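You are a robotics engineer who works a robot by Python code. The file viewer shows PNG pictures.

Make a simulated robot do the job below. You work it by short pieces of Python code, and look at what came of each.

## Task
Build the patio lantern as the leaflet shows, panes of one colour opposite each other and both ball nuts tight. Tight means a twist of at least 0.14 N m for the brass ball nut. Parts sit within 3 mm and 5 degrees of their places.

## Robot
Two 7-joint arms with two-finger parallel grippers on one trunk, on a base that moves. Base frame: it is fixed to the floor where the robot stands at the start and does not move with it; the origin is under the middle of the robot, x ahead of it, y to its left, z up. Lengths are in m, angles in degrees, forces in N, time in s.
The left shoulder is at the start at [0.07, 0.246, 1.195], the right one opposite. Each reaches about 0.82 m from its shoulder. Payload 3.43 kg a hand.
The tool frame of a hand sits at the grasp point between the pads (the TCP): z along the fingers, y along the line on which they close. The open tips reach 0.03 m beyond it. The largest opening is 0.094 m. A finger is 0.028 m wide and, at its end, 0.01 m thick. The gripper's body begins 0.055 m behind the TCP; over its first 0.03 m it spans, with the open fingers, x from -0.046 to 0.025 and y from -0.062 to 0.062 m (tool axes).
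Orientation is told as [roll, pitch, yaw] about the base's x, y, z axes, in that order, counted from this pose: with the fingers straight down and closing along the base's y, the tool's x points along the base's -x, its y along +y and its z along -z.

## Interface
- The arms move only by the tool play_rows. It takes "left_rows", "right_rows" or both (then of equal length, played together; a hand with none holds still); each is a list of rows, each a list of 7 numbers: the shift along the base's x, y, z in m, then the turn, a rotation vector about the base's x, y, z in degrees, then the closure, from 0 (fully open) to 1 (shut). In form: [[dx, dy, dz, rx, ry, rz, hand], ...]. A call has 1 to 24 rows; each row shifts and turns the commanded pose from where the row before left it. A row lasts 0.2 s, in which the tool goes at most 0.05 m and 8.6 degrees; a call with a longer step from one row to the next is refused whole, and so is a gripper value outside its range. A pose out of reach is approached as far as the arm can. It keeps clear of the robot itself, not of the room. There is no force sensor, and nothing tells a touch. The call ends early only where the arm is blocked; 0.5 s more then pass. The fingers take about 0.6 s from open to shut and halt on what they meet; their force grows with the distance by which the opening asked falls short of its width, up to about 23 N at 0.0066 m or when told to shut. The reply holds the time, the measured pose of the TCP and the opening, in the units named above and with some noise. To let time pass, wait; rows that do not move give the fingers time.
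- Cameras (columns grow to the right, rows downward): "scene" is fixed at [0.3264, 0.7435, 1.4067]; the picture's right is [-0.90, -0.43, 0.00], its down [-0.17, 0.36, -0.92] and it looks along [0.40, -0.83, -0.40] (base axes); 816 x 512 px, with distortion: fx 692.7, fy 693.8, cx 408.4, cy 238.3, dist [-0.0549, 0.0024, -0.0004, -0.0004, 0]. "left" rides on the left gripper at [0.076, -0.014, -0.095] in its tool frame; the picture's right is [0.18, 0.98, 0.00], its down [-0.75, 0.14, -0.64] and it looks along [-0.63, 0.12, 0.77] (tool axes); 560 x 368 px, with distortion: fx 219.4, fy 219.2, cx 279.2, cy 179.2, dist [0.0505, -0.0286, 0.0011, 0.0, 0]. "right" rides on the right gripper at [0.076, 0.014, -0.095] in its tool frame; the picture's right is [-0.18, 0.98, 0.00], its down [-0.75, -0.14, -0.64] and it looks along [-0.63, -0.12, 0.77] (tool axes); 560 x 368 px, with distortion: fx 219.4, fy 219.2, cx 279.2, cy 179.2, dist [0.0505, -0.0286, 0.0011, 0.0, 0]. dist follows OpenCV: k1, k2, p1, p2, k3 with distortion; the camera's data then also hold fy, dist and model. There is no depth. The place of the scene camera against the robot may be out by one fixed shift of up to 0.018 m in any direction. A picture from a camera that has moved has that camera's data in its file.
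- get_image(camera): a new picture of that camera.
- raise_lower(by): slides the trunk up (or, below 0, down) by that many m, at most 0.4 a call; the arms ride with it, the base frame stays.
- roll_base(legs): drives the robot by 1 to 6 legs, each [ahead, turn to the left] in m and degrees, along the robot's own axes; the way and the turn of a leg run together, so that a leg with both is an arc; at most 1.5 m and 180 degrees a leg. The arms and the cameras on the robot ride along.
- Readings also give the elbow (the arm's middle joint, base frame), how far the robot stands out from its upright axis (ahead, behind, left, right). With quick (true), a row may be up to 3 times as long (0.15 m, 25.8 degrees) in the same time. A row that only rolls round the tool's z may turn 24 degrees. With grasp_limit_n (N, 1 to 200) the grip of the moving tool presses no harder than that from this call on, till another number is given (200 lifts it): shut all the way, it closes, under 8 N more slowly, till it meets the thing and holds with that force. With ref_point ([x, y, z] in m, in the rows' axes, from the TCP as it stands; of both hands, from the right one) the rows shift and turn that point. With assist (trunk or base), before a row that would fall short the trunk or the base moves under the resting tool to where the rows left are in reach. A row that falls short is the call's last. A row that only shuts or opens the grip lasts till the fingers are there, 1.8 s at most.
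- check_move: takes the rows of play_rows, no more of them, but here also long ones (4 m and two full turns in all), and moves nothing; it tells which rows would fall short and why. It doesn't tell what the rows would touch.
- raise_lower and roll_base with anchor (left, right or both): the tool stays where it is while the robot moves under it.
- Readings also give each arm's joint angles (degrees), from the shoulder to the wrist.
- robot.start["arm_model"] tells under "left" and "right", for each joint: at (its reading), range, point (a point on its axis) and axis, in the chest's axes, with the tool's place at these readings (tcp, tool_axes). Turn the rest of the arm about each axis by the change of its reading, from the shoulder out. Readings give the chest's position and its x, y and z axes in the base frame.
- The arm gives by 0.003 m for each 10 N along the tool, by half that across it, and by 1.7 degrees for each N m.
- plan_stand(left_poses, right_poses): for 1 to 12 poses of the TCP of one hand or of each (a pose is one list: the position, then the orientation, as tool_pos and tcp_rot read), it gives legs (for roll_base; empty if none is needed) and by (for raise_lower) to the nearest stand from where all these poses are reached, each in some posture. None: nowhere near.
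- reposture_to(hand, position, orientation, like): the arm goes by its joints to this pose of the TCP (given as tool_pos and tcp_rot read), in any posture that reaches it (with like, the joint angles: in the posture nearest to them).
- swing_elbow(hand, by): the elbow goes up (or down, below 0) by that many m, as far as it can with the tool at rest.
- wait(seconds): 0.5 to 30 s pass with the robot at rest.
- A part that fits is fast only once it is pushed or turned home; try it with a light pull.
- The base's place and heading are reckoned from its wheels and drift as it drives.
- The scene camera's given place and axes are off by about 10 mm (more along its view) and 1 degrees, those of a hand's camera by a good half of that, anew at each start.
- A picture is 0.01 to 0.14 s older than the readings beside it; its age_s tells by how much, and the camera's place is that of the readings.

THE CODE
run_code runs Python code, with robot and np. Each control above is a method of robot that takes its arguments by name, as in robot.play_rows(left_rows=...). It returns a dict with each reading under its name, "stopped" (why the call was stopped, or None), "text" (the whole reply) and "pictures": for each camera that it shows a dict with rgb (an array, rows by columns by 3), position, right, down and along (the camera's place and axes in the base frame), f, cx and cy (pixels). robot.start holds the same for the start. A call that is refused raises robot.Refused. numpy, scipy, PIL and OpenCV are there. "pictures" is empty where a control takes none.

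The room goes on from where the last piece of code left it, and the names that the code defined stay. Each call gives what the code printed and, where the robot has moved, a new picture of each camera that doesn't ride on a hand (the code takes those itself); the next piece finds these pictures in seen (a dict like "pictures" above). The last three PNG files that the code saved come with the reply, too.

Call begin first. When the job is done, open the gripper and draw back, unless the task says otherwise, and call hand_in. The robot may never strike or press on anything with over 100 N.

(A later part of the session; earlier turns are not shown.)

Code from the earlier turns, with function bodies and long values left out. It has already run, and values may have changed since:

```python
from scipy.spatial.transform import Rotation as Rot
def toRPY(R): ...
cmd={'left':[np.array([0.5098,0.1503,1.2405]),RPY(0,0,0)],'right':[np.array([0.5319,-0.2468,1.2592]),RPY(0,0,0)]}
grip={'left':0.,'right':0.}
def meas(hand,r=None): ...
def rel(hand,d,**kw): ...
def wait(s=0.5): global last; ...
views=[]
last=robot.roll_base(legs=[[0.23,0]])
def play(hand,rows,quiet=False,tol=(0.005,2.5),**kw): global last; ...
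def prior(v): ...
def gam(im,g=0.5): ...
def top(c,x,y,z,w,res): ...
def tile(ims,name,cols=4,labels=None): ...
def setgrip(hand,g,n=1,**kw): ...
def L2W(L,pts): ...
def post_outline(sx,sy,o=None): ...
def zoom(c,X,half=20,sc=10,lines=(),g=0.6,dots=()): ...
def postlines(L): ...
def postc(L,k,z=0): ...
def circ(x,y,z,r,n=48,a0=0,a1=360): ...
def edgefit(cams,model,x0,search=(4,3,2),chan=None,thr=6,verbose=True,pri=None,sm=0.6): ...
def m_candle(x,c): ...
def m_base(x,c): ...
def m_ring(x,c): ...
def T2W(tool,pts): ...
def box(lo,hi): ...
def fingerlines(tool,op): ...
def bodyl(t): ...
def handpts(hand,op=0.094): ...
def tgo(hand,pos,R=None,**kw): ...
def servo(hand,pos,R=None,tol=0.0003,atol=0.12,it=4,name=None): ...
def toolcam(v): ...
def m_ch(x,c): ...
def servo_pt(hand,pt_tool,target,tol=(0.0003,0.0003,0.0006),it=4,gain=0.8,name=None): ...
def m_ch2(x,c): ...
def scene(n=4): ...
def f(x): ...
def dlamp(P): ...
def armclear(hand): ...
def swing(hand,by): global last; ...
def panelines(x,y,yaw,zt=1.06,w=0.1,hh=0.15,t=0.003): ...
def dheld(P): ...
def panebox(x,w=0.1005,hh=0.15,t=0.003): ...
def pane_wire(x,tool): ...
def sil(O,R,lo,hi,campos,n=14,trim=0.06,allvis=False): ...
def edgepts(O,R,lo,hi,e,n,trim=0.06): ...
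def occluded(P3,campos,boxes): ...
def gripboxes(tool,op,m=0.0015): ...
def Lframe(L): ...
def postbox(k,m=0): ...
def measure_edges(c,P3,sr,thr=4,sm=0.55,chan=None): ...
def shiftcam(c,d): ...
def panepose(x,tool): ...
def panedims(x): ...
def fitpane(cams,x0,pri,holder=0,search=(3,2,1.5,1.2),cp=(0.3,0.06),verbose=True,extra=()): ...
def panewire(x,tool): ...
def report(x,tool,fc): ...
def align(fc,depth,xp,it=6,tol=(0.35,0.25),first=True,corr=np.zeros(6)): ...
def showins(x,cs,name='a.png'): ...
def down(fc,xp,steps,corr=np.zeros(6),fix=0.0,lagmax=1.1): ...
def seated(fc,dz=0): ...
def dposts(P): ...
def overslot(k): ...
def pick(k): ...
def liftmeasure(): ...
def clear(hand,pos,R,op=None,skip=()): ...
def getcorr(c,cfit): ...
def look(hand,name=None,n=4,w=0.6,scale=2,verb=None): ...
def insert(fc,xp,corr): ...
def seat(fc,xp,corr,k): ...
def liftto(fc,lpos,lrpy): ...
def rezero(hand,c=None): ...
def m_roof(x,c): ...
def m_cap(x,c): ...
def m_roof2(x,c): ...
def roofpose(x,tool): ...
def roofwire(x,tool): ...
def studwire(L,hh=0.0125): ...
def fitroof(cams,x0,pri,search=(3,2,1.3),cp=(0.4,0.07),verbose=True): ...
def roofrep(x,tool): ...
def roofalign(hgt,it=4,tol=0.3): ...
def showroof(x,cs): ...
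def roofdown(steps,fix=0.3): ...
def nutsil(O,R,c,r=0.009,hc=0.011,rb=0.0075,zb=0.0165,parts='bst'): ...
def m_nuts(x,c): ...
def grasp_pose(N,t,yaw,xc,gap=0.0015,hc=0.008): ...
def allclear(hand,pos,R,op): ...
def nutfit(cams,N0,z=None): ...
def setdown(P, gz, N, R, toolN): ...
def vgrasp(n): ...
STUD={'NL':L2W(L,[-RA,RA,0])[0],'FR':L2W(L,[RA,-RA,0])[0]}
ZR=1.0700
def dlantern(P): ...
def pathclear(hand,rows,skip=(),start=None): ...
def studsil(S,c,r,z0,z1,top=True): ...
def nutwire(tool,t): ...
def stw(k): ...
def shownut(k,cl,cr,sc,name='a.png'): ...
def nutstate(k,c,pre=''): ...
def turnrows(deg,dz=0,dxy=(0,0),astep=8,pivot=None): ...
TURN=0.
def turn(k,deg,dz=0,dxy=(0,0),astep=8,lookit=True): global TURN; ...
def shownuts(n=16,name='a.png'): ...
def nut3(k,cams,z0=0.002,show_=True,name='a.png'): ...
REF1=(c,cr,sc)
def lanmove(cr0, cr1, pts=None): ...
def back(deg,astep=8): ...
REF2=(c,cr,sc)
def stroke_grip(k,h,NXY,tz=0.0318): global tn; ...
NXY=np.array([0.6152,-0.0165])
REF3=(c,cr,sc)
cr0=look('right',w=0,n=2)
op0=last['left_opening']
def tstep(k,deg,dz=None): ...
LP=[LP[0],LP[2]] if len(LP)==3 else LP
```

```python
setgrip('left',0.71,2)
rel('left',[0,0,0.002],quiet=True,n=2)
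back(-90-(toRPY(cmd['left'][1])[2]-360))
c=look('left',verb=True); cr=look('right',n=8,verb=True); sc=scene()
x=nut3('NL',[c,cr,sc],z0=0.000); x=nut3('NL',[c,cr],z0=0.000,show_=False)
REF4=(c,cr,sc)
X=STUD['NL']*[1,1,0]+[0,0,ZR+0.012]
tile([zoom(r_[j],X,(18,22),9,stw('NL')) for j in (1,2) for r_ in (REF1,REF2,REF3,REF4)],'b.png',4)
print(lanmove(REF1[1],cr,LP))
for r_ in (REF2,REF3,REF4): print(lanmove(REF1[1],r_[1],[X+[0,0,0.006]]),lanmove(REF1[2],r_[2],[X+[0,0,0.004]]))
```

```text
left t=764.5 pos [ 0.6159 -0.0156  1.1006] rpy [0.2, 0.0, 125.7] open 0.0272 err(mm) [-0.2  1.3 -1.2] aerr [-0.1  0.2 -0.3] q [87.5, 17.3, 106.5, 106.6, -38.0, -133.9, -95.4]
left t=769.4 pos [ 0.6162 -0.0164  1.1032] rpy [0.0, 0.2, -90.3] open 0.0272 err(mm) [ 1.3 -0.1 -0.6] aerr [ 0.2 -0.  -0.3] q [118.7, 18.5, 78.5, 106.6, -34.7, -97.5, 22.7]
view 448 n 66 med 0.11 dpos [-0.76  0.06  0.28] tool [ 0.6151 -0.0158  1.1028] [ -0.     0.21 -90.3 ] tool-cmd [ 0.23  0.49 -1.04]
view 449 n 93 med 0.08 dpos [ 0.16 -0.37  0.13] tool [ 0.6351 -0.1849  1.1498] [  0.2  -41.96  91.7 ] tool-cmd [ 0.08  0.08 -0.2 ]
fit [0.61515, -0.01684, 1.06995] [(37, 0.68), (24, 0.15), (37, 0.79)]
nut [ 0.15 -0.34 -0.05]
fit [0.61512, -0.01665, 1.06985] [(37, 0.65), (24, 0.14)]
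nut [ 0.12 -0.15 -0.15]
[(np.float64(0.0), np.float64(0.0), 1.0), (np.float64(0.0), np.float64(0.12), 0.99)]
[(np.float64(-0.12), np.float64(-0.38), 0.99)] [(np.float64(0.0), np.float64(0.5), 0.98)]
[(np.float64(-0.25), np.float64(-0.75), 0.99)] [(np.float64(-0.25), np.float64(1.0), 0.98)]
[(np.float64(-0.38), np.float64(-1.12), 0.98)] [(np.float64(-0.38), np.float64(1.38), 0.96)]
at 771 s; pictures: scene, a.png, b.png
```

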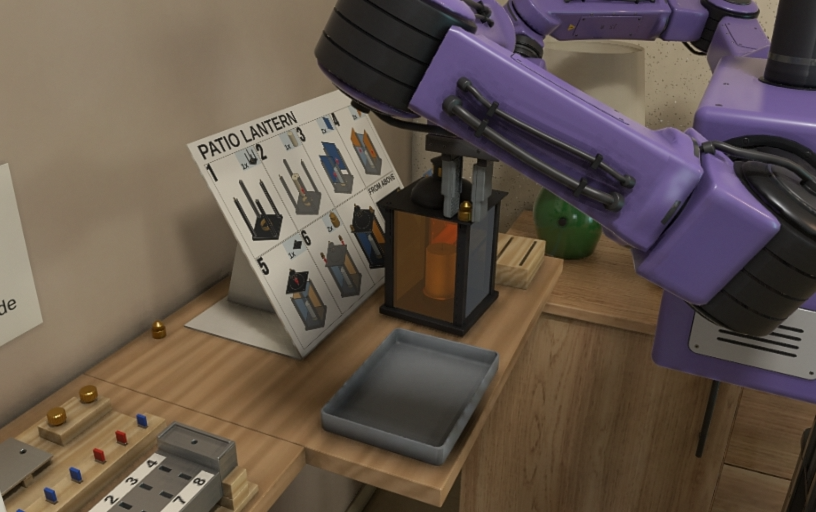

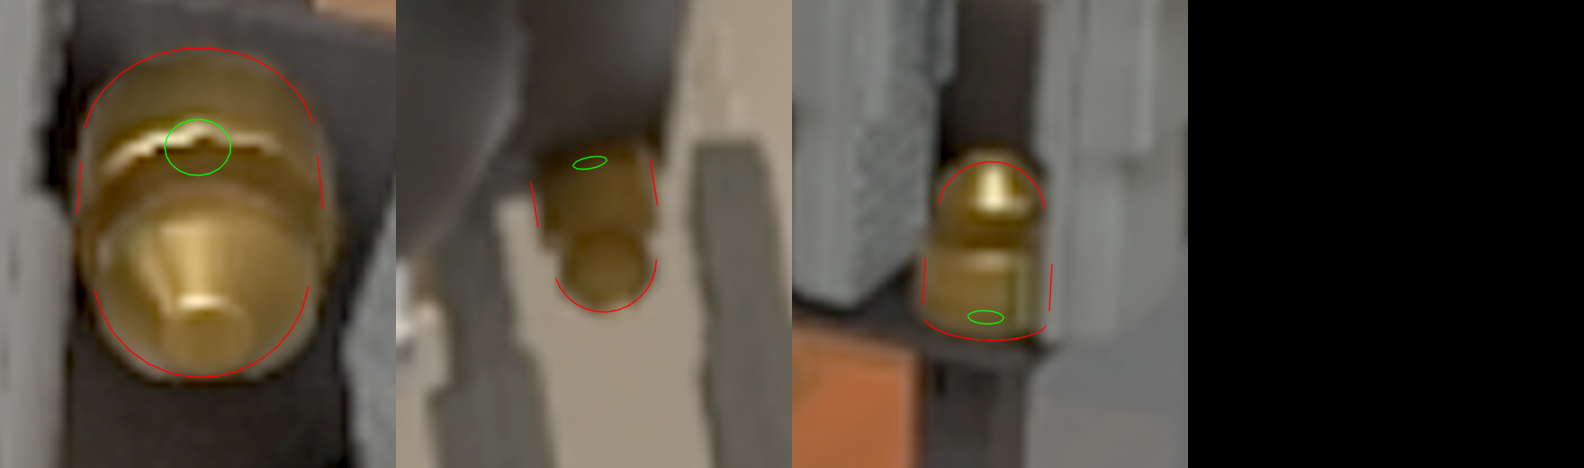

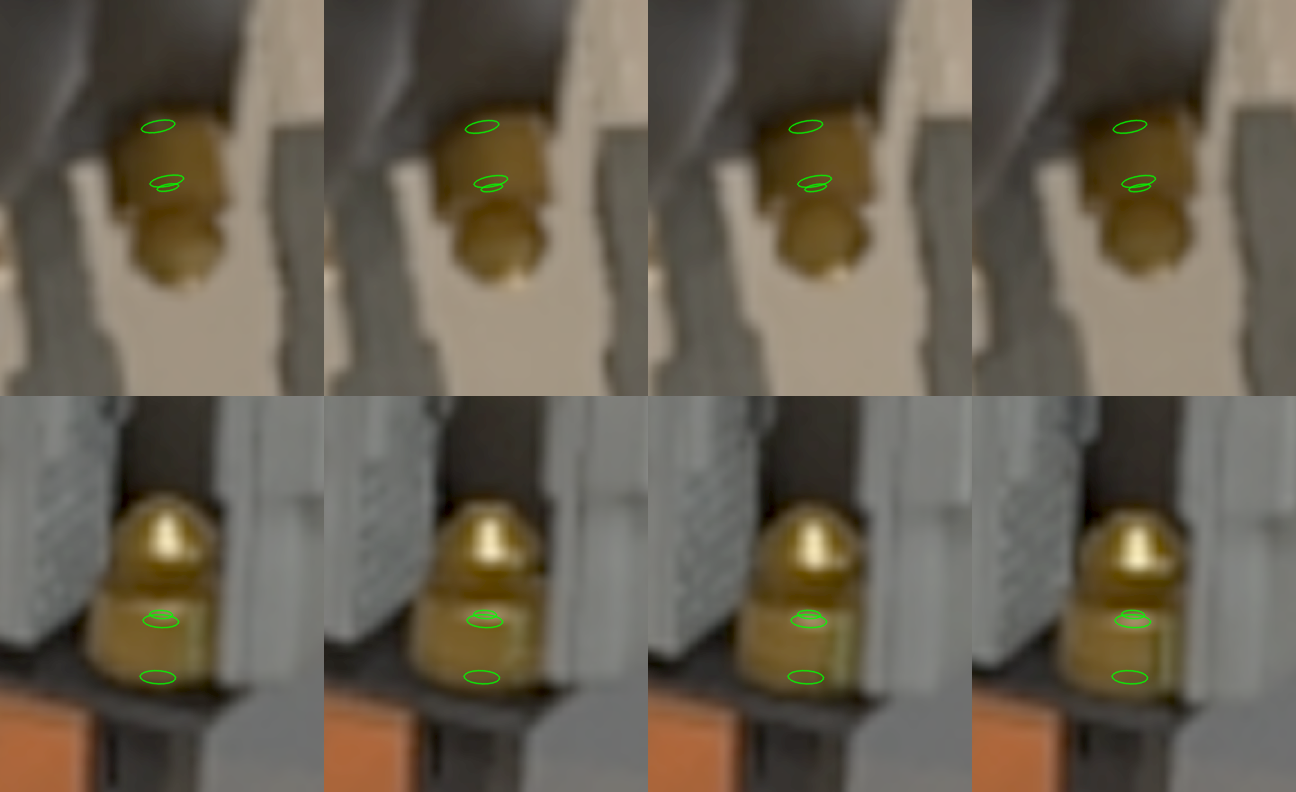

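```python
rel('left',[0,0,0.001],quiet=True,n=2)
back(126)
c=stroke_grip('NL',0.0,NXY,tz=0.0324)
nutims=[]
cr0=look('right',w=0,n=2); op0=last['left_opening']
for i in range(12):
    c,r,m=tstep('NL',-12,dz=0)
    if m>2.2 or abs(last['left_opening']-op0)>0.00035: break
shownuts()
```

```text
left t=775.4 pos [ 0.6141 -0.0182  1.1045] rpy [0.1, 0.0, 35.7] open 0.0272 err(mm) [-1.2 -0.7 -0.3] aerr [ 0.1  0.1 -0.3] q [146.8, 5.8, 53.2, 106.2, -13.8, -72.1, 120.5]
   e [-0.5  -0.12 -2.16]
   e [ 0.45 -0.19 -0.39]
   e [-0.89 -0.26  0.02]
   e [ 0.15  0.3  -0.18]
left t=781.6 pos [ 0.6143 -0.0174  1.1029] rpy [0.2, 0.1, 35.4] open 0.0168 err(mm) [-0.7  0.1  0.3] aerr [ 0.1  0.2 -0.6] q [146.1, 6.2, 53.7, 106.5, -14.8, -72.1, 121.3]
gripped n=12 yaw 35.57 nut-stud [-0.04 -0.25] above roof 0.01 lag [-0.08  0.06 -0.17] drot [ 0.04  0.16 -0.43] open 0.0168
turned 1159 q7 112.2 n=15 yaw 23.91 nut-stud [-0.12 -0.08] above roof -0.24 lag [-0.19  0.2  -0.42] drot [ 0.11  0.1  -0.09] open 0.0168
      read lag [-0.7  0.2  0.3] [ 0.14  0.17 -0.1 ] lantern px [(-0.38, -0.25), (-0.12, -0.12)]
turned 1171 q7 103.7 n=25 yaw 11.83 nut-stud [-0.08  0.12] above roof -0.09 lag [-0.18  0.34 -0.27] drot [ 0.21  0.06 -0.17] open 0.0168
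      read lag [-0.6  0.2  0.3] [ 0.2   0.04 -0.1 ] lantern px [(-0.12, -0.25), (0.12, 0.0)]
turned 1183 q7 94.3 n=7 yaw -0.12 nut-stud [0.07 0.12] above roof -0.19 lag [-0.13  0.29 -0.38] drot [ 0.3  -0.12 -0.12] open 0.0168
      read lag [-0.5  0.2  0.3] [ 0.3 -0.1 -0.2] lantern px [(-0.12, -0.25), (0.12, 0.0)]
turned 1195 q7 85.3 n=4 yaw -12.44 nut-stud [-0.33 -0.41] above roof -0.47 lag [-0.44 -0.23 -0.65] drot [ 0.29  0.05 -0.44] open 0.0168
      read lag [-0.3 -1.1 -0.1] [ 0.31  0.03 -0.4 ] lantern px [(-0.12, -0.25), (0.12, 0.0)]
turned 1207 q7 76.5 n=20 yaw -24.37 nut-stud [0.06 0.07] above roof -0.54 lag [-0.13  0.22 -0.72] drot [ 0.34 -0.11 -0.37] open 0.0168
      read lag [-0.3 -1.1 -0.1] [ 0.27 -0.12 -0.4 ] lantern px [(-0.12, -0.25), (0.12, 0.0)]
turned 1219 q7 66.5 n=32 yaw -36.46 nut-stud [0.45 0.12] above roof -0.80 lag [ 0.23  0.3  -0.99] drot [ 0.3  -0.16 -0.46] open 0.0168
      read lag [-0.1 -1.1 -0.1] [ 0.24 -0.18 -0.5 ] lantern px [(0.0, -0.25), (0.38, 0.0)]
turned 1231 q7 57.6 n=53 yaw -48.28 nut-stud [0.56 0.27] above roof -0.68 lag [ 0.44  0.45 -0.86] drot [ 0.27  0.01 -0.28] open 0.0167
      read lag [-0.  -1.1 -0.1] [ 0.28 -0.02 -0.3 ] lantern px [(0.12, -0.12), (0.38, 0.12)]
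turned 1243 q7 47.5 n=47 yaw -60.26 nut-stud [0.36 0.41] above roof -0.88 lag [ 0.16  0.62 -1.06] drot [ 0.23 -0.12 -0.26] open 0.0167
      read lag [ 0.4  0.3 -0.4] [ 0.19 -0.12 -0.3 ] lantern px [(0.75, 0.25), (0.75, 0.25)]
turned 1255 q7 38.1 n=61 yaw -72.27 nut-stud [0.47 0.13] above roof -0.84 lag [ 0.25  0.33 -1.03] drot [ 0.26 -0.15 -0.27] open 0.0167
      read lag [ 0.4  0.1 -0.4] [ 0.25 -0.13 -0.3 ] lantern px [(0.62, 0.12), (0.75, 0.25)]
turned 1267 q7 27.8 n=58 yaw -84.34 nut-stud [0.35 0.35] above roof -0.89 lag [ 0.1   0.6  -1.08] drot [ 0.16 -0.22 -0.34] open 0.0167
      read lag [ 0.5  0.1 -0.4] [ 0.03 -0.3  -0.3 ] lantern px [(0.75, 0.25), (0.75, 0.25)]
turned 1279 q7 18.0 n=57 yaw -96.47 nut-stud [0.5  0.38] above roof -0.81 lag [ 0.25  0.64 -1.  ] drot [ 0.14 -0.22 -0.47] open 0.0167
      read lag [ 0.6 -0.  -0.4] [-0.03 -0.3  -0.5 ] lantern px [(0.75, 0.25), (0.75, 0.25)]
turned 1291 q7 7.7 n=56 yaw -108.26 nut-stud [0.51 0.15] above roof -1.08 lag [ 0.22  0.42 -1.26] drot [ 0.11 -0.29 -0.26] open 0.0167
      read lag [ 0.8 -0.4 -0.8] [ 0.1  -0.35 -0.3 ] lantern px [(0.62, 0.25), (0.62, 0.25)]
at 799 s; pictures: scene, a.png
```

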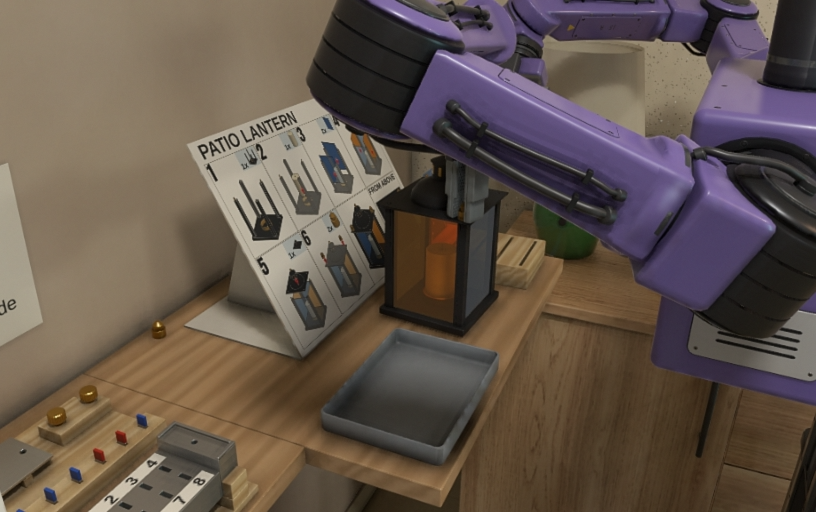

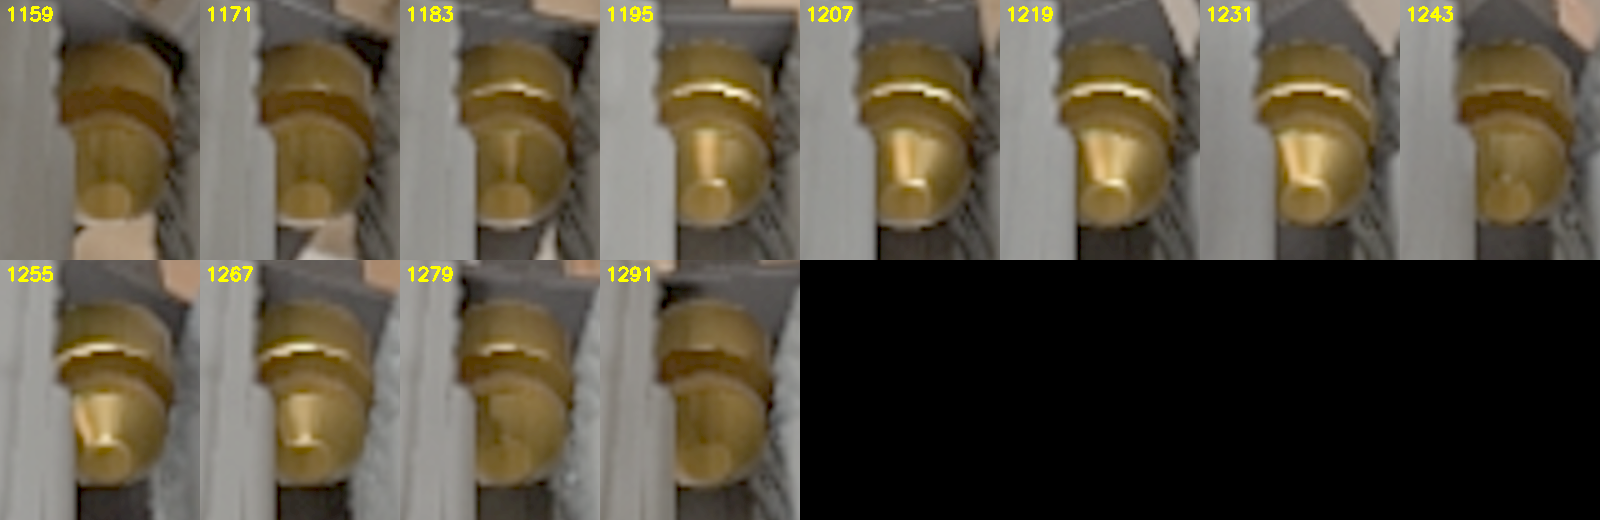

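```python
for i in range(11):
    c,r,m=tstep('NL',-12,dz=0)
    if m>2.2 or abs(last['left_opening']-op0)>0.00035: break
shownuts()
```

```text
turned 1303 q7 -2.1 n=37 yaw -120.42 nut-stud [0.53 0.2 ] above roof -0.96 lag [ 0.28  0.53 -1.15] drot [ 0.02 -0.21 -0.42] open 0.0167
      read lag [ 0.9 -0.4 -0.8] [-0.01 -0.22 -0.4 ] lantern px [(0.75, 0.25), (0.62, 0.25)]
turned 1315 q7 -11.8 n=9 yaw -132.47 nut-stud [0.6  0.07] above roof -0.97 lag [ 0.36  0.41 -1.15] drot [ 0.   -0.21 -0.47] open 0.0167
      read lag [ 0.8 -0.6 -0.8] [ 0.01 -0.28 -0.4 ] lantern px [(0.62, 0.25), (0.5, 0.25)]
turned 1327 q7 -22.3 n=6 yaw -144.34 nut-stud [ 1.56 -1.11] above roof -0.66 lag [ 1.27 -0.7  -0.85] drot [-0.14 -0.28 -0.34] open 0.0167
      read lag [ 0.9 -0.7 -0.8] [-0.1 -0.2 -0.4] lantern px [(0.75, 0.25), (0.75, 0.25)]
turned 1339 q7 -31.9 n=0 yaw -156.32 nut-stud [ 0.33 -1.24] above roof -0.27 lag [ 0.11 -0.83 -0.45] drot [-0.12 -0.17 -0.32] open 0.0167
      read lag [-0.2 -1.6 -1.1] [-0.05 -0.13 -0.4 ] lantern px [(0.38, 0.12), (0.25, 0.12)]
turned 1351 q7 -41.9 n=0 yaw -168.40 nut-stud [ 0.9  -1.41] above roof -0.68 lag [ 0.7  -0.96 -0.87] drot [-0.21 -0.13 -0.4 ] open 0.0167
      read lag [-0.3 -1.8 -1.1] [-0.18 -0.14 -0.5 ] lantern px [(0.38, 0.12), (0.25, 0.12)]
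turned 1363 q7 -52.4 n=0 yaw 179.61 nut-stud [ 0.5  -1.53] above roof -0.53 lag [ 0.3  -1.04 -0.71] drot [-0.27 -0.13 -0.39] open 0.0167
      read lag [-0.3 -1.8 -1.1] [-0.2 -0.1 -0.4] lantern px [(0.88, 0.5), (0.62, 0.25)]
turned 1375 q7 -61.9 n=0 yaw 167.54 nut-stud [ 0.45 -1.98] above roof -0.54 lag [ 0.3  -1.5  -0.73] drot [-0.26 -0.05 -0.46] open 0.0167
      read lag [-0.4 -1.8 -1.1] [-0.22 -0.06 -0.6 ] lantern px [(0.38, 0.12), (0.25, 0.12)]
turned 1387 q7 -71.7 n=0 yaw 155.33 nut-stud [ 0.4  -1.07] above roof -0.56 lag [ 0.28 -0.61 -0.74] drot [-0.23  0.01 -0.67] open 0.0167
      read lag [-0.8 -1.5 -0.4] [-0.22 -0.01 -0.7 ] lantern px [(0.88, 0.5), (0.62, 0.25)]
turned 1399 q7 -80.8 n=0 yaw 143.74 nut-stud [ 0.33 -1.3 ] above roof -0.62 lag [ 0.21 -0.82 -0.81] drot [-0.25  0.02 -0.26] open 0.0167
      read lag [-0.8 -1.5 -0.4] [-0.22  0.04 -0.2 ] lantern px [(0.38, 0.12), (0.25, 0.12)]
turned 1411 q7 -90.9 n=1 yaw 131.74 nut-stud [-0.34 -1.42] above roof -0.41 lag [-0.42 -0.97 -0.6 ] drot [-0.2   0.08 -0.26] open 0.0167
      read lag [-0.9 -1.4 -0.4] [-0.21  0.08 -0.2 ] lantern px [(0.25, 0.12), (0.25, 0.12)]
turned 1423 q7 -99.6 n=9 yaw 119.83 nut-stud [ 0.24 -0.7 ] above roof -0.42 lag [ 0.16 -0.28 -0.61] drot [-0.15  0.08 -0.17] open 0.0167
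      read lag [-1.  -1.5 -0.4] [-0.19  0.12 -0.1 ] lantern px [(0.38, 0.25), (0.25, 0.25)]
at 814 s; pictures: scene, a.png
```

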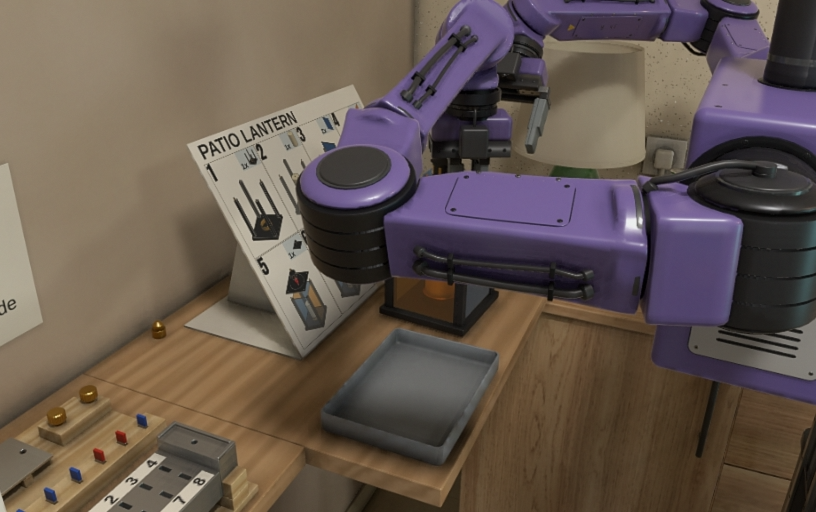

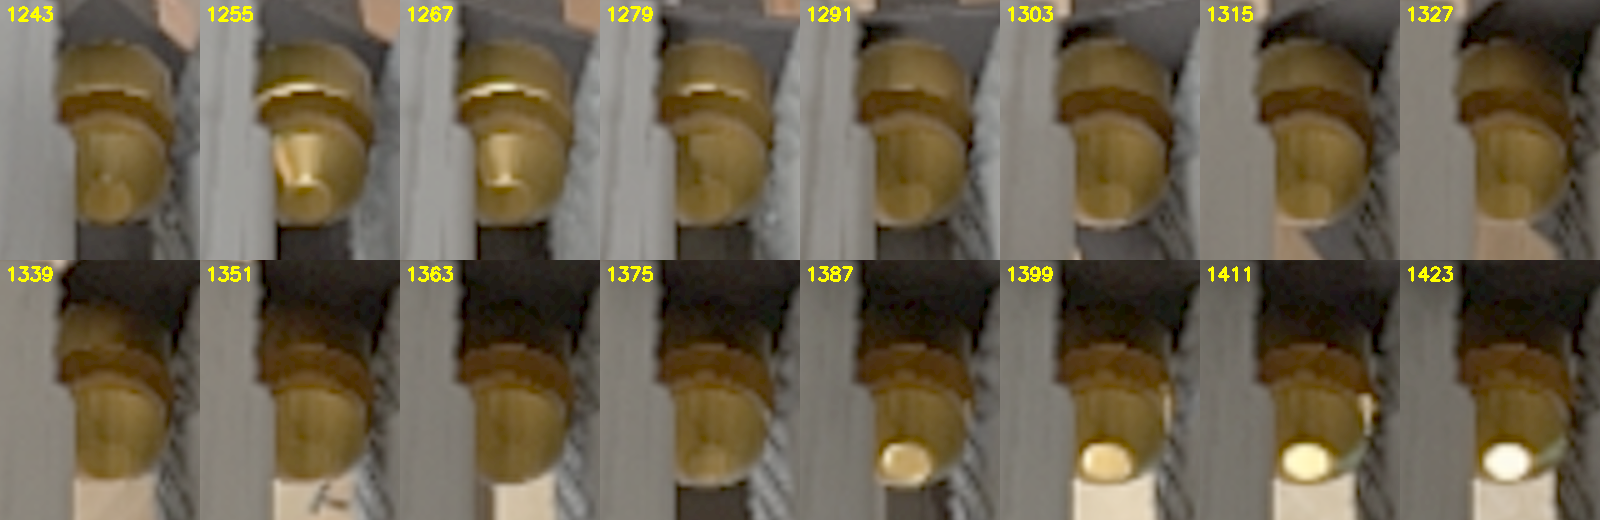

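```python
setgrip('left',0.71,2)
rel('left',[0,0,0.002],quiet=True,n=2)
back(-90-(toRPY(cmd['left'][1])[2]-360))
c=look('left',verb=True); cr=look('right',n=8,verb=True); sc=scene()
x=nut3('NL',[c,cr,sc],z0=-0.0005); x=nut3('NL',[c,cr],z0=-0.0005,show_=False)
REF5=(c,cr,sc)
X=STUD['NL']*[1,1,0]+[0,0,ZR+0.012]
tile([zoom(r_[j],X,(18,22),8,stw('NL')) for j in (1,2) for r_ in (REF1,REF2,REF3,REF4,REF5)],'b.png',5)
print(lanmove(REF1[1],cr,LP))
for r_ in (REF2,REF3,REF4,REF5): print(lanmove(REF1[1],r_[1],[X+[0,0,0.006]]),lanmove(REF1[2],r_[2],[X+[0,0,0.004]]))
```

```text
left t=814.7 pos [ 0.6156 -0.0181  1.103 ] rpy [0.2, 0.1, 119.9] open 0.0269 err(mm) [-0.2 -1.1  0.4] aerr [-0.2  0.1 -0.1] q [86.9, 16.8, 107.8, 106.5, -36.8, -136.0, -99.6]
left t=819.6 pos [ 0.6131 -0.0156  1.104 ] rpy [0.1, 0.2, -90.3] open 0.0269 err(mm) [-1.5  0.7 -0.6] aerr [ 0.2 -0.1 -0.3] q [119.5, 18.4, 78.2, 106.6, -34.0, -97.3, 22.4]
view 503 n 65 med 0.12 dpos [0.01 0.11 0.22] tool [ 0.6139 -0.0156  1.1039] [  0.     0.24 -90.39] tool-cmd [-0.76  0.7  -0.73]
view 504 n 93 med 0.08 dpos [ 0.05 -0.11 -0.4 ] tool [ 0.6351 -0.1849  1.15  ] [  0.23 -41.94  91.67] tool-cmd [ 0.06  0.07 -0.03]
fit [0.61526, -0.01671, 1.0692] [(39, 0.44), (24, 0.19), (30, 0.55)]
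nut [ 0.26 -0.21 -0.8 ]
fit [0.61529, -0.01675, 1.06912] [(39, 0.43), (23, 0.22)]
nut [ 0.29 -0.25 -0.88]
[(np.float64(0.0), np.float64(0.0), 1.0), (np.float64(0.0), np.float64(0.0), 0.99)]
[(np.float64(-0.12), np.float64(-0.38), 0.99)] [(np.float64(0.0), np.float64(0.5), 0.98)]
[(np.float64(-0.25), np.float64(-0.75), 0.99)] [(np.float64(-0.25), np.float64(1.0), 0.98)]
[(np.float64(-0.38), np.float64(-1.12), 0.98)] [(np.float64(-0.38), np.float64(1.38), 0.96)]
[(np.float64(-0.25), np.float64(-1.62), 0.98)] [(np.float64(-0.12), np.float64(1.88), 0.98)]
at 821 s; pictures: scene, a.png, b.png
```

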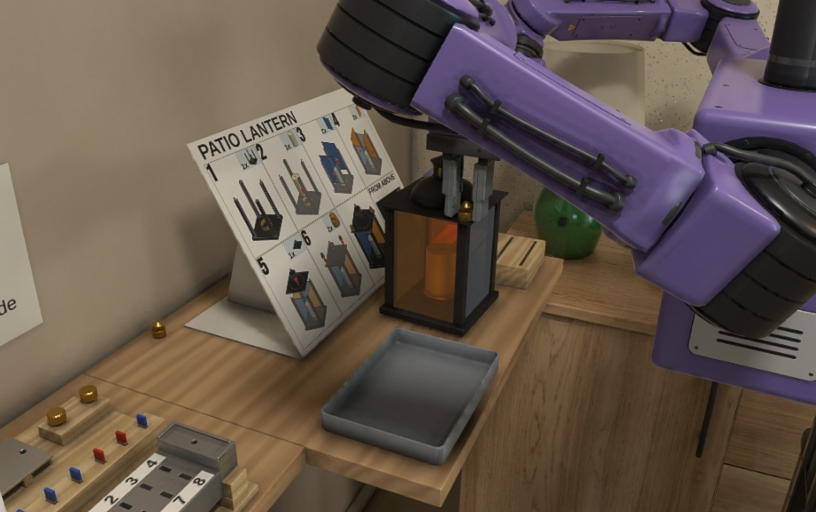

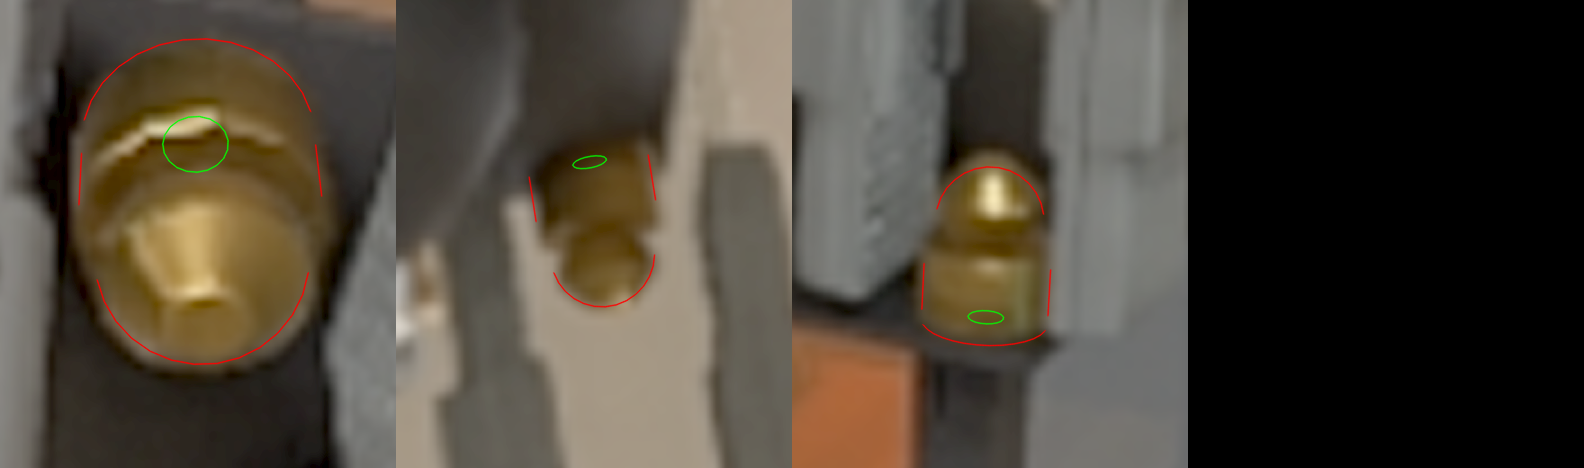

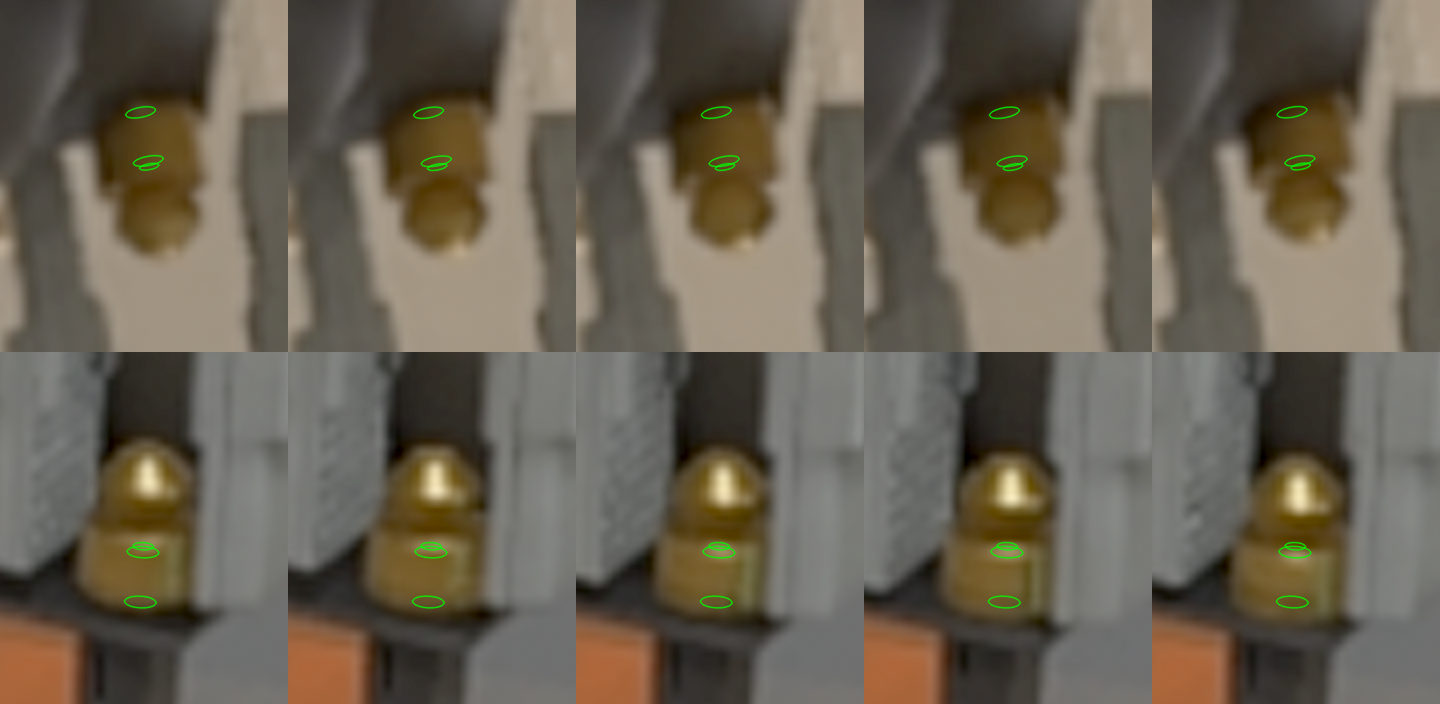

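```python
back(120)
c=stroke_grip('NL',0.0,NXY,tz=0.0320)
nutims=[]
cr0=look('right',w=0,n=2); op0=last['left_opening']
for i in range(12):
    c,r,m=tstep('NL',-12,dz=0)
    if m>2.2 or abs(last['left_opening']-op0)>0.00035: break
shownuts()
```

```text
left t=824.3 pos [ 0.6144 -0.0189  1.1051] rpy [0.1, 0.3, 29.7] open 0.0269 err(mm) [-0.5 -1.4  0.5] aerr [-0.1  0.3 -0.3] q [145.5, 6.7, 54.4, 106.1, -15.1, -73.2, 116.2]
   e [ 0.62  0.17 -2.42]
   e [ 0.41  0.01 -0.31]
   e [-0.58 -0.27 -0.17]
   e [ 0.2   0.33 -0.13]
left t=830.4 pos [ 0.6145 -0.018   1.102 ] rpy [0.0, 0.2, 29.6] open 0.017 err(mm) [-0.5 -0.5 -0.1] aerr [-0.1  0.2 -0.4] q [145.4, 6.5, 54.3, 106.2, -15.3, -72.8, 116.0]
gripped n=15 yaw 29.61 nut-stud [-0.03 -0.08] above roof 0.02 lag [-0.04  0.23 -0.11] drot [-0.01  0.24 -0.39] open 0.017
turned 1435 q7 107.7 n=16 yaw 17.76 nut-stud [0.06 0.1 ] above roof -0.25 lag [ 0.02  0.37 -0.38] drot [ 0.08  0.17 -0.24] open 0.017
      read lag [-0.4 -0.5 -0.1] [ 0.13  0.25 -0.3 ] lantern px [(0.12, 0.12), (0.25, 0.0)]
turned 1447 q7 98.3 n=25 yaw 5.87 nut-stud [0.2  0.06] above roof 0.08 lag [ 0.18  0.27 -0.04] drot [ 0.16  0.21 -0.14] open 0.017
      read lag [ 0.6 -0.7  0.5] [ 0.18  0.22 -0.2 ] lantern px [(0.0, 0.0), (0.12, 0.0)]
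turned 1459 q7 89.2 n=1 yaw -6.45 nut-stud [ 0.62 -0.08] above roof -0.04 lag [ 0.53  0.11 -0.17] drot [ 0.21  0.09 -0.45] open 0.017
      read lag [ 0.7 -0.6  0.5] [ 0.2  -0.02 -0.5 ] lantern px [(0.12, 0.12), (0.12, 0.0)]
turned 1471 q7 80.7 n=13 yaw -18.34 nut-stud [0.16 0.14] above roof -0.11 lag [-0.    0.27 -0.24] drot [ 0.32 -0.05 -0.34] open 0.017
      read lag [ 0.7 -0.7  0.4] [ 0.32  0.   -0.4 ] lantern px [(0.5, 0.12), (0.38, 0.25)]
turned 1483 q7 70.7 n=22 yaw -30.35 nut-stud [0.05 0.11] above roof -0.05 lag [-0.01  0.26 -0.18] drot [ 0.29  0.13 -0.35] open 0.0171
      read lag [ 0.7 -0.6  0.4] [ 0.27  0.07 -0.4 ] lantern px [(0.25, 0.0), (0.38, 0.12)]
turned 1495 q7 61.4 n=40 yaw -42.40 nut-stud [0.43 0.43] above roof -0.50 lag [ 0.31  0.57 -0.62] drot [ 0.3   0.02 -0.41] open 0.0171
      read lag [ 0.3  0.2 -0.3] [ 0.22 -0.06 -0.4 ] lantern px [(0.12, 0.12), (0.12, 0.0)]
turned 1507 q7 52.4 n=56 yaw -54.36 nut-stud [0.58 0.32] above roof -0.29 lag [ 0.46  0.44 -0.42] drot [ 0.35  0.01 -0.36] open 0.0171
      read lag [ 0.5  0.2 -0.3] [ 0.3   0.09 -0.4 ] lantern px [(0.12, 0.12), (0.12, 0.12)]
turned 1519 q7 42.3 n=55 yaw -66.36 nut-stud [0.4  0.24] above roof -0.48 lag [ 0.2   0.33 -0.61] drot [ 0.4  -0.13 -0.36] open 0.0171
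      read lag [ 0.5  0.2 -0.3] [ 0.4  -0.15 -0.4 ] lantern px [(0.62, 0.12), (0.75, 0.25)]
turned 1531 q7 32.7 n=63 yaw -78.11 nut-stud [0.35 0.39] above roof -0.47 lag [ 0.22  0.52 -0.59] drot [ 0.32  0.   -0.11] open 0.0171
      read lag [ 0.7  0.1 -0.3] [ 0.31 -0.04 -0.1 ] lantern px [(0.5, 0.12), (0.5, 0.25)]
turned 1543 q7 23.3 n=66 yaw -90.09 nut-stud [0.42 0.45] above roof -0.33 lag [ 0.19  0.56 -0.46] drot [ 0.37 -0.17 -0.09] open 0.0172
      read lag [-0.3 -0.5  0.3] [ 0.3 -0.2 -0.2] lantern px [(1.0, 0.5), (0.88, 0.38)]
turned 1555 q7 12.6 n=63 yaw -102.35 nut-stud [0.52 0.04] above roof -0.78 lag [ 0.33  0.28 -0.91] drot [ 0.12 -0.12 -0.35] open 0.0183
      read lag [-0.2 -0.9  0.3] [ 0.1  -0.02 -0.6 ] lantern px [(1.12, 0.5), (0.88, 0.38)]
at 846 s; pictures: scene, a.png
```

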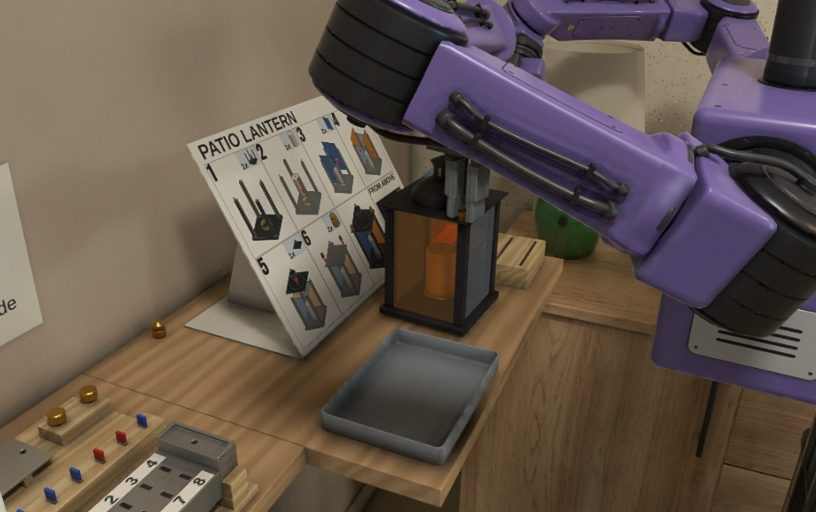

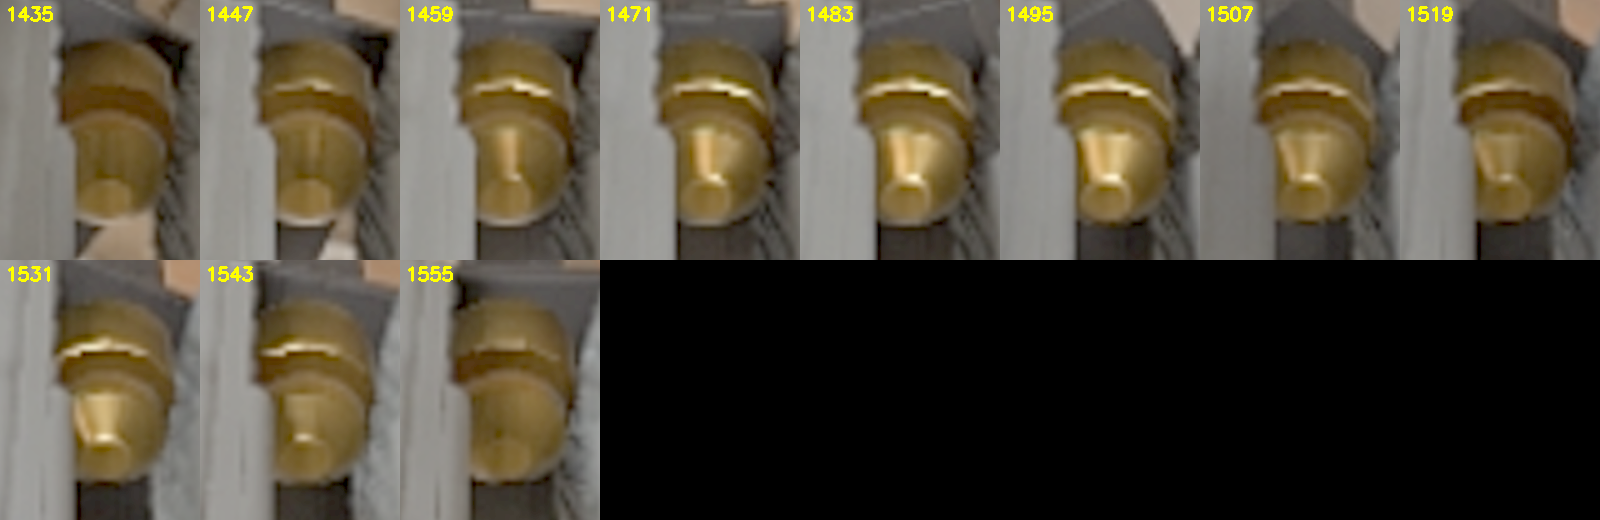

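```python
def fine(k,n,deg=-5):
    global TURN
    for i in range(n):
        play('left',turnrows(deg),quiet=True,tol=(0.006,3)); TURN-=deg
        p,R=meas('left'); o1=last['left_opening']; d1=Rot.from_matrix(R@cmd['left'][1].T).as_rotvec(degrees=True)
        c=look('left',w=0,n=2); cr=look('right',w=0,n=2); lm=[tuple(map(float,u[:2])) if u else None for u in lanmove(cr0,cr,LP)]
        dr=Rot.from_matrix(c['tool'][1]@cmd['left'][1].T).as_rotvec(degrees=True)
        print(TURN,'open',o1,'read drot',np.round(d1,2),'vis',np.round(dr,2),'n',c['n'],'lag',np.round((c['tool'][0]-cmd['left'][0])*1e3,1),lm)
        nutims.append((zoom(toolcam(views[c['id']]),[0,0,0.022],(20,26),5,[],g=0.5),f'{TURN:.0f}'))
        if max(np.hypot(*u) for u in lm if u)>3: print('lantern moves'); break
fine('NL',8)
shownuts()
```

```text
1560.0 open 0.0178 read drot [ 0.13 -0.25 -0.3 ] vis [ 0.18 -0.19 -0.23] n 57 lag [ 0.2  0.2 -0.6] [(0.62, 0.12), (0.62, 0.25)]
1565.0 open 0.018 read drot [-0.15  0.17 -0.4 ] vis [-0.05  0.1  -0.31] n 49 lag [ 0.4  0.3 -0.4] [(1.0, 0.5), (0.75, 0.38)]
1570.0 open 0.0177 read drot [-0.05 -0.09 -0.4 ] vis [-0.05  0.04 -0.36] n 41 lag [ 0.5  0.9 -0.4] [(0.75, 0.25), (0.62, 0.25)]
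1575.0 open 0.0169 read drot [-0.11 -0.17 -0.7 ] vis [-0.   -0.04 -0.61] n 34 lag [ 0.1  0.3 -0.6] [(0.5, 0.12), (0.38, 0.25)]
1580.0 open 0.0167 read drot [-0.12 -0.16 -0.1 ] vis [-0.03 -0.08  0.1 ] n 19 lag [ 0.6  0.9 -0.7] [(1.0, 0.38), (0.75, 0.25)]
1585.0 open 0.017 read drot [-0.13 -0.15  0.  ] vis [-0.01 -0.11  0.03] n 10 lag [ 0.2  0.  -0.7] [(0.62, 0.38), (0.38, 0.25)]
1590.0 open 0.0174 read drot [-0.15 -0.14  0.1 ] vis [-0.15 -0.12  0.15] n 6 lag [ 0.8 -1.   0.3] [(1.0, 0.5), (0.75, 0.38)]
1595.0 open 0.0176 read drot [-0.18 -0.26 -0.2 ] vis [-0.19 -0.23 -0.18] n 4 lag [ 0.1 -1.1 -0.3] [(1.25, 0.5), (1.0, 0.38)]
at 852 s; pictures: scene, a.png
```

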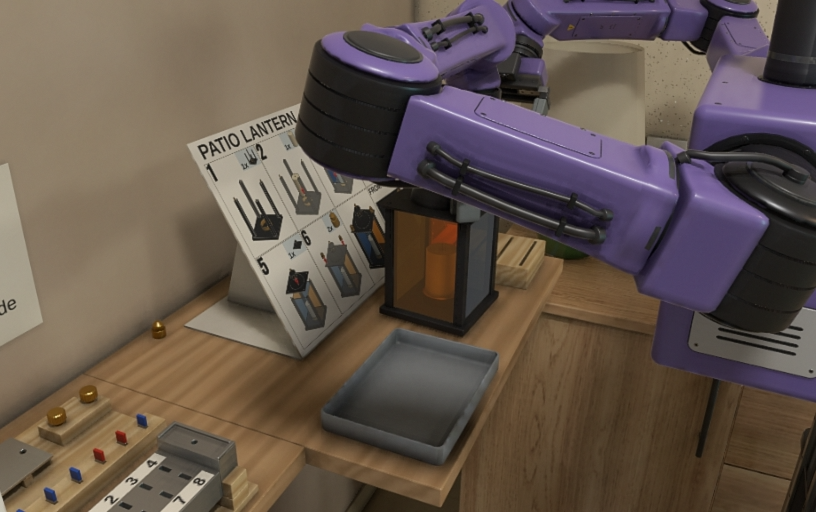

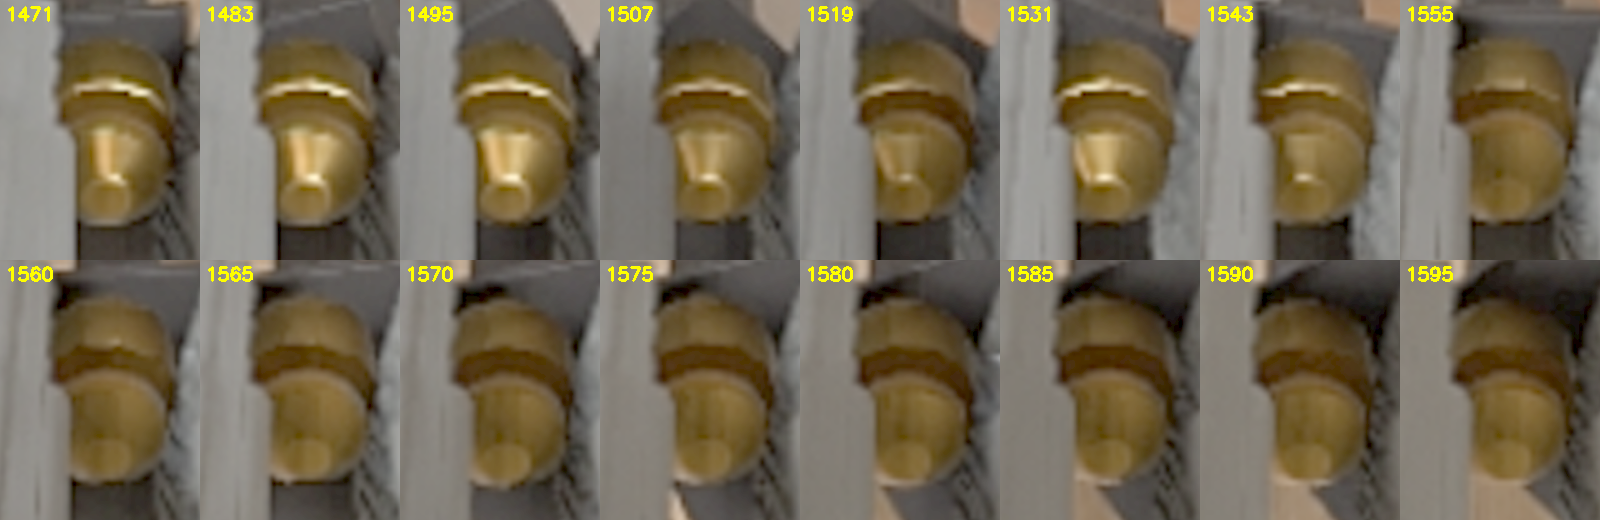

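```python
def snug(k,yaw,deg=-13):
    global TURN
    if grip['left']==1: setgrip('left',0.71,1,quiet=True)
    y=toRPY(cmd['left'][1])[2]; d=(yaw-y)
    if d<-120: d+=360
    if abs(d)>0.5: play('left',turnrows(d),quiet=True,tol=(0.006,3))
    stroke_grip(k,0.0,NXY,tz=0.0320)
    d0=[Rot.from_matrix(meas('left',wait(0.5))[1]@cmd['left'][1].T).as_rotvec(degrees=True)[2] for _ in range(1)]; o0=last['left_opening']
    play('left',turnrows(deg),quiet=True,tol=(0.006,3))
    d1=Rot.from_matrix(meas('left')[1]@cmd['left'][1].T).as_rotvec(degrees=True)[2]; o1=last['left_opening']
    c=look('left',w=0,n=2); dv=Rot.from_matrix(c['tool'][1]@cmd['left'][1].T).as_rotvec(degrees=True)[2]
    setgrip('left',0.71,1,quiet=True); c=look('left',w=0.5,n=2); dv2=Rot.from_matrix(c['tool'][1]@cmd['left'][1].T).as_rotvec(degrees=True)[2]
    d2=Rot.from_matrix(meas('left')[1]@cmd['left'][1].T).as_rotvec(degrees=True)[2]
    print('open',o0,'->',o1,'lag before',np.round(d0,2),'loaded',round(d1,2),round(dv,2),'released',round(d2,2),round(dv2,2))
snug('NL',-89,-11)
snug('NL',-53,-11)
cr=look('right'); print(lanmove(REF1[1],cr,LP))
```

```text
   e [-0.25  0.18  0.06]
left t=856.7 pos [ 0.6154 -0.0166  1.1033] rpy [0.0, 0.0, -89.4] open 0.0173 err(mm) [ 0.4 -0.4  1.4] aerr [ 0.   0.  -0.4] q [119.3, 18.3, 77.9, 106.5, -34.3, -96.7, 22.9]
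gripped n=65 yaw -89.37 nut-stud [ 0.41 -0.11] above roof -0.08 lag [-0.06  0.08 -0.01] drot [ 0.03  0.09 -0.37] open 0.0173
open 0.0173 -> 0.0176 lag before [-0.4] loaded -0.2 -0.19 released -0.5 -0.34
   e [-0.61  0.69  0.8 ]
   e [ 0.87  0.16 -0.22]
   e [-0.21 -0.21 -0.04]
left t=866.5 pos [ 0.6146 -0.0163  1.1035] rpy [0.0, 0.1, -53.4] open 0.0178 err(mm) [-0.1 -0.   1.5] aerr [ 0.1  0.1 -0.4] q [126.8, 16.3, 71.0, 106.6, -30.9, -89.3, 52.8]
gripped n=57 yaw -53.31 nut-stud [0.53 0.4 ] above roof 0.27 lag [0.14 0.2  0.23] drot [ 0.1   0.07 -0.31] open 0.0178
open 0.0178 -> 0.018 lag before [-0.4] loaded -0.3 -0.26 released -0.4 -0.41
[(np.float64(0.12), np.float64(0.12), 1.0), (np.float64(0.12), np.float64(0.12), 0.99)]
at 870 s; pictures: scene
```

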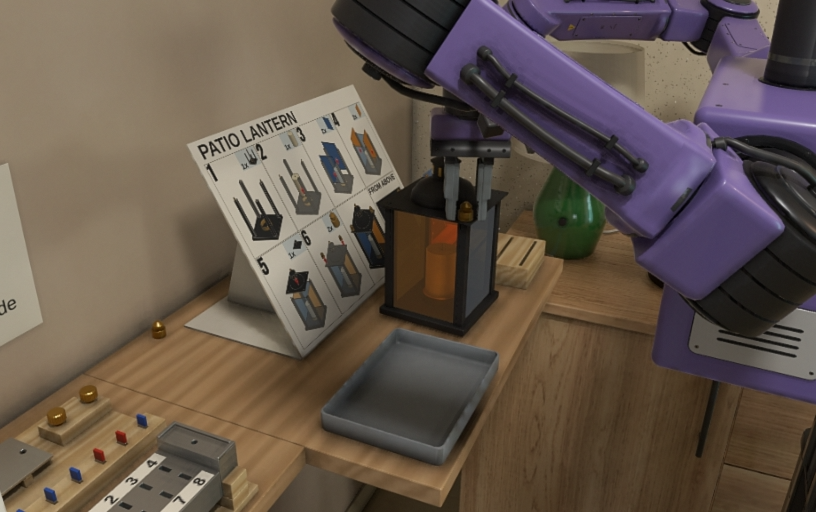

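```python
snug('NL',-35,-8)
snug('NL',-79,-8)
snug('NL',-79,-6)
cr=look('right'); print(lanmove(REF1[1],cr,LP))
```

```text
e [-0.38 -0.01 -0.39]
left t=874.4 pos [ 0.6146 -0.0189  1.1039] rpy [0.1, 0.2, -35.6] open 0.0171 err(mm) [-0.4 -2.2  1.5] aerr [ 0.2  0.1 -0.6] q [131.3, 14.5, 67.0, 106.3, -28.0, -85.3, 66.5]
gripped n=30 yaw -35.50 nut-stud [ 0.63 -0.1 ] above roof 0.27 lag [ 0.04 -0.1  -0.13] drot [ 0.2   0.17 -0.5 ] open 0.0171
open 0.0171 -> 0.0172 lag before [-0.6] loaded -0.1 -0.06 released -0.3 -0.22
   e [-0.06 -0.46 -0.45]
   e [ 0.51  0.18 -0.17]
   e [ 0.5   0.19 -0.18]
   e [-0.65 -0.21 -0.15]
left t=884.9 pos [ 0.6161 -0.0174  1.1022] rpy [-0.1, 0.1, -79.7] open 0.0173 err(mm) [ 0.8 -1.5  0.1] aerr [ 0.1  0.1 -0.7] q [120.7, 18.1, 76.4, 106.6, -34.0, -94.9, 31.4]
gripped n=63 yaw -79.55 nut-stud [0.32 0.1 ] above roof 0.06 lag [-0.52 -0.11 -0.09] drot [-0.03  0.13 -0.55] open 0.0173
open 0.0173 -> 0.0168 lag before [-0.7] loaded -0.2 -0.12 released -0.5 -0.32
   e [-0.94  0.01 -0.29]
   e [ 0.24 -0.33  0.05]
left t=892.1 pos [ 0.6146 -0.0162  1.1029] rpy [0.0, 0.0, -79.5] open 0.0175 err(mm) [ 0.2 -0.4  1. ] aerr [ 0.   0.  -0.5] q [120.9, 18.1, 76.5, 106.7, -33.7, -95.2, 31.6]
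gripped n=64 yaw -79.51 nut-stud [0.2  0.42] above roof 0.03 lag [0.27 0.08 0.09] drot [ 0.07  0.06 -0.51] open 0.0175
open 0.0174 -> 0.0169 lag before [-0.5] loaded -0.1 0.01 released -0.6 -0.61
[(np.float64(0.12), np.float64(0.12), 1.0), (np.float64(0.12), np.float64(0.12), 0.99)]
at 896 s; pictures: scene
```

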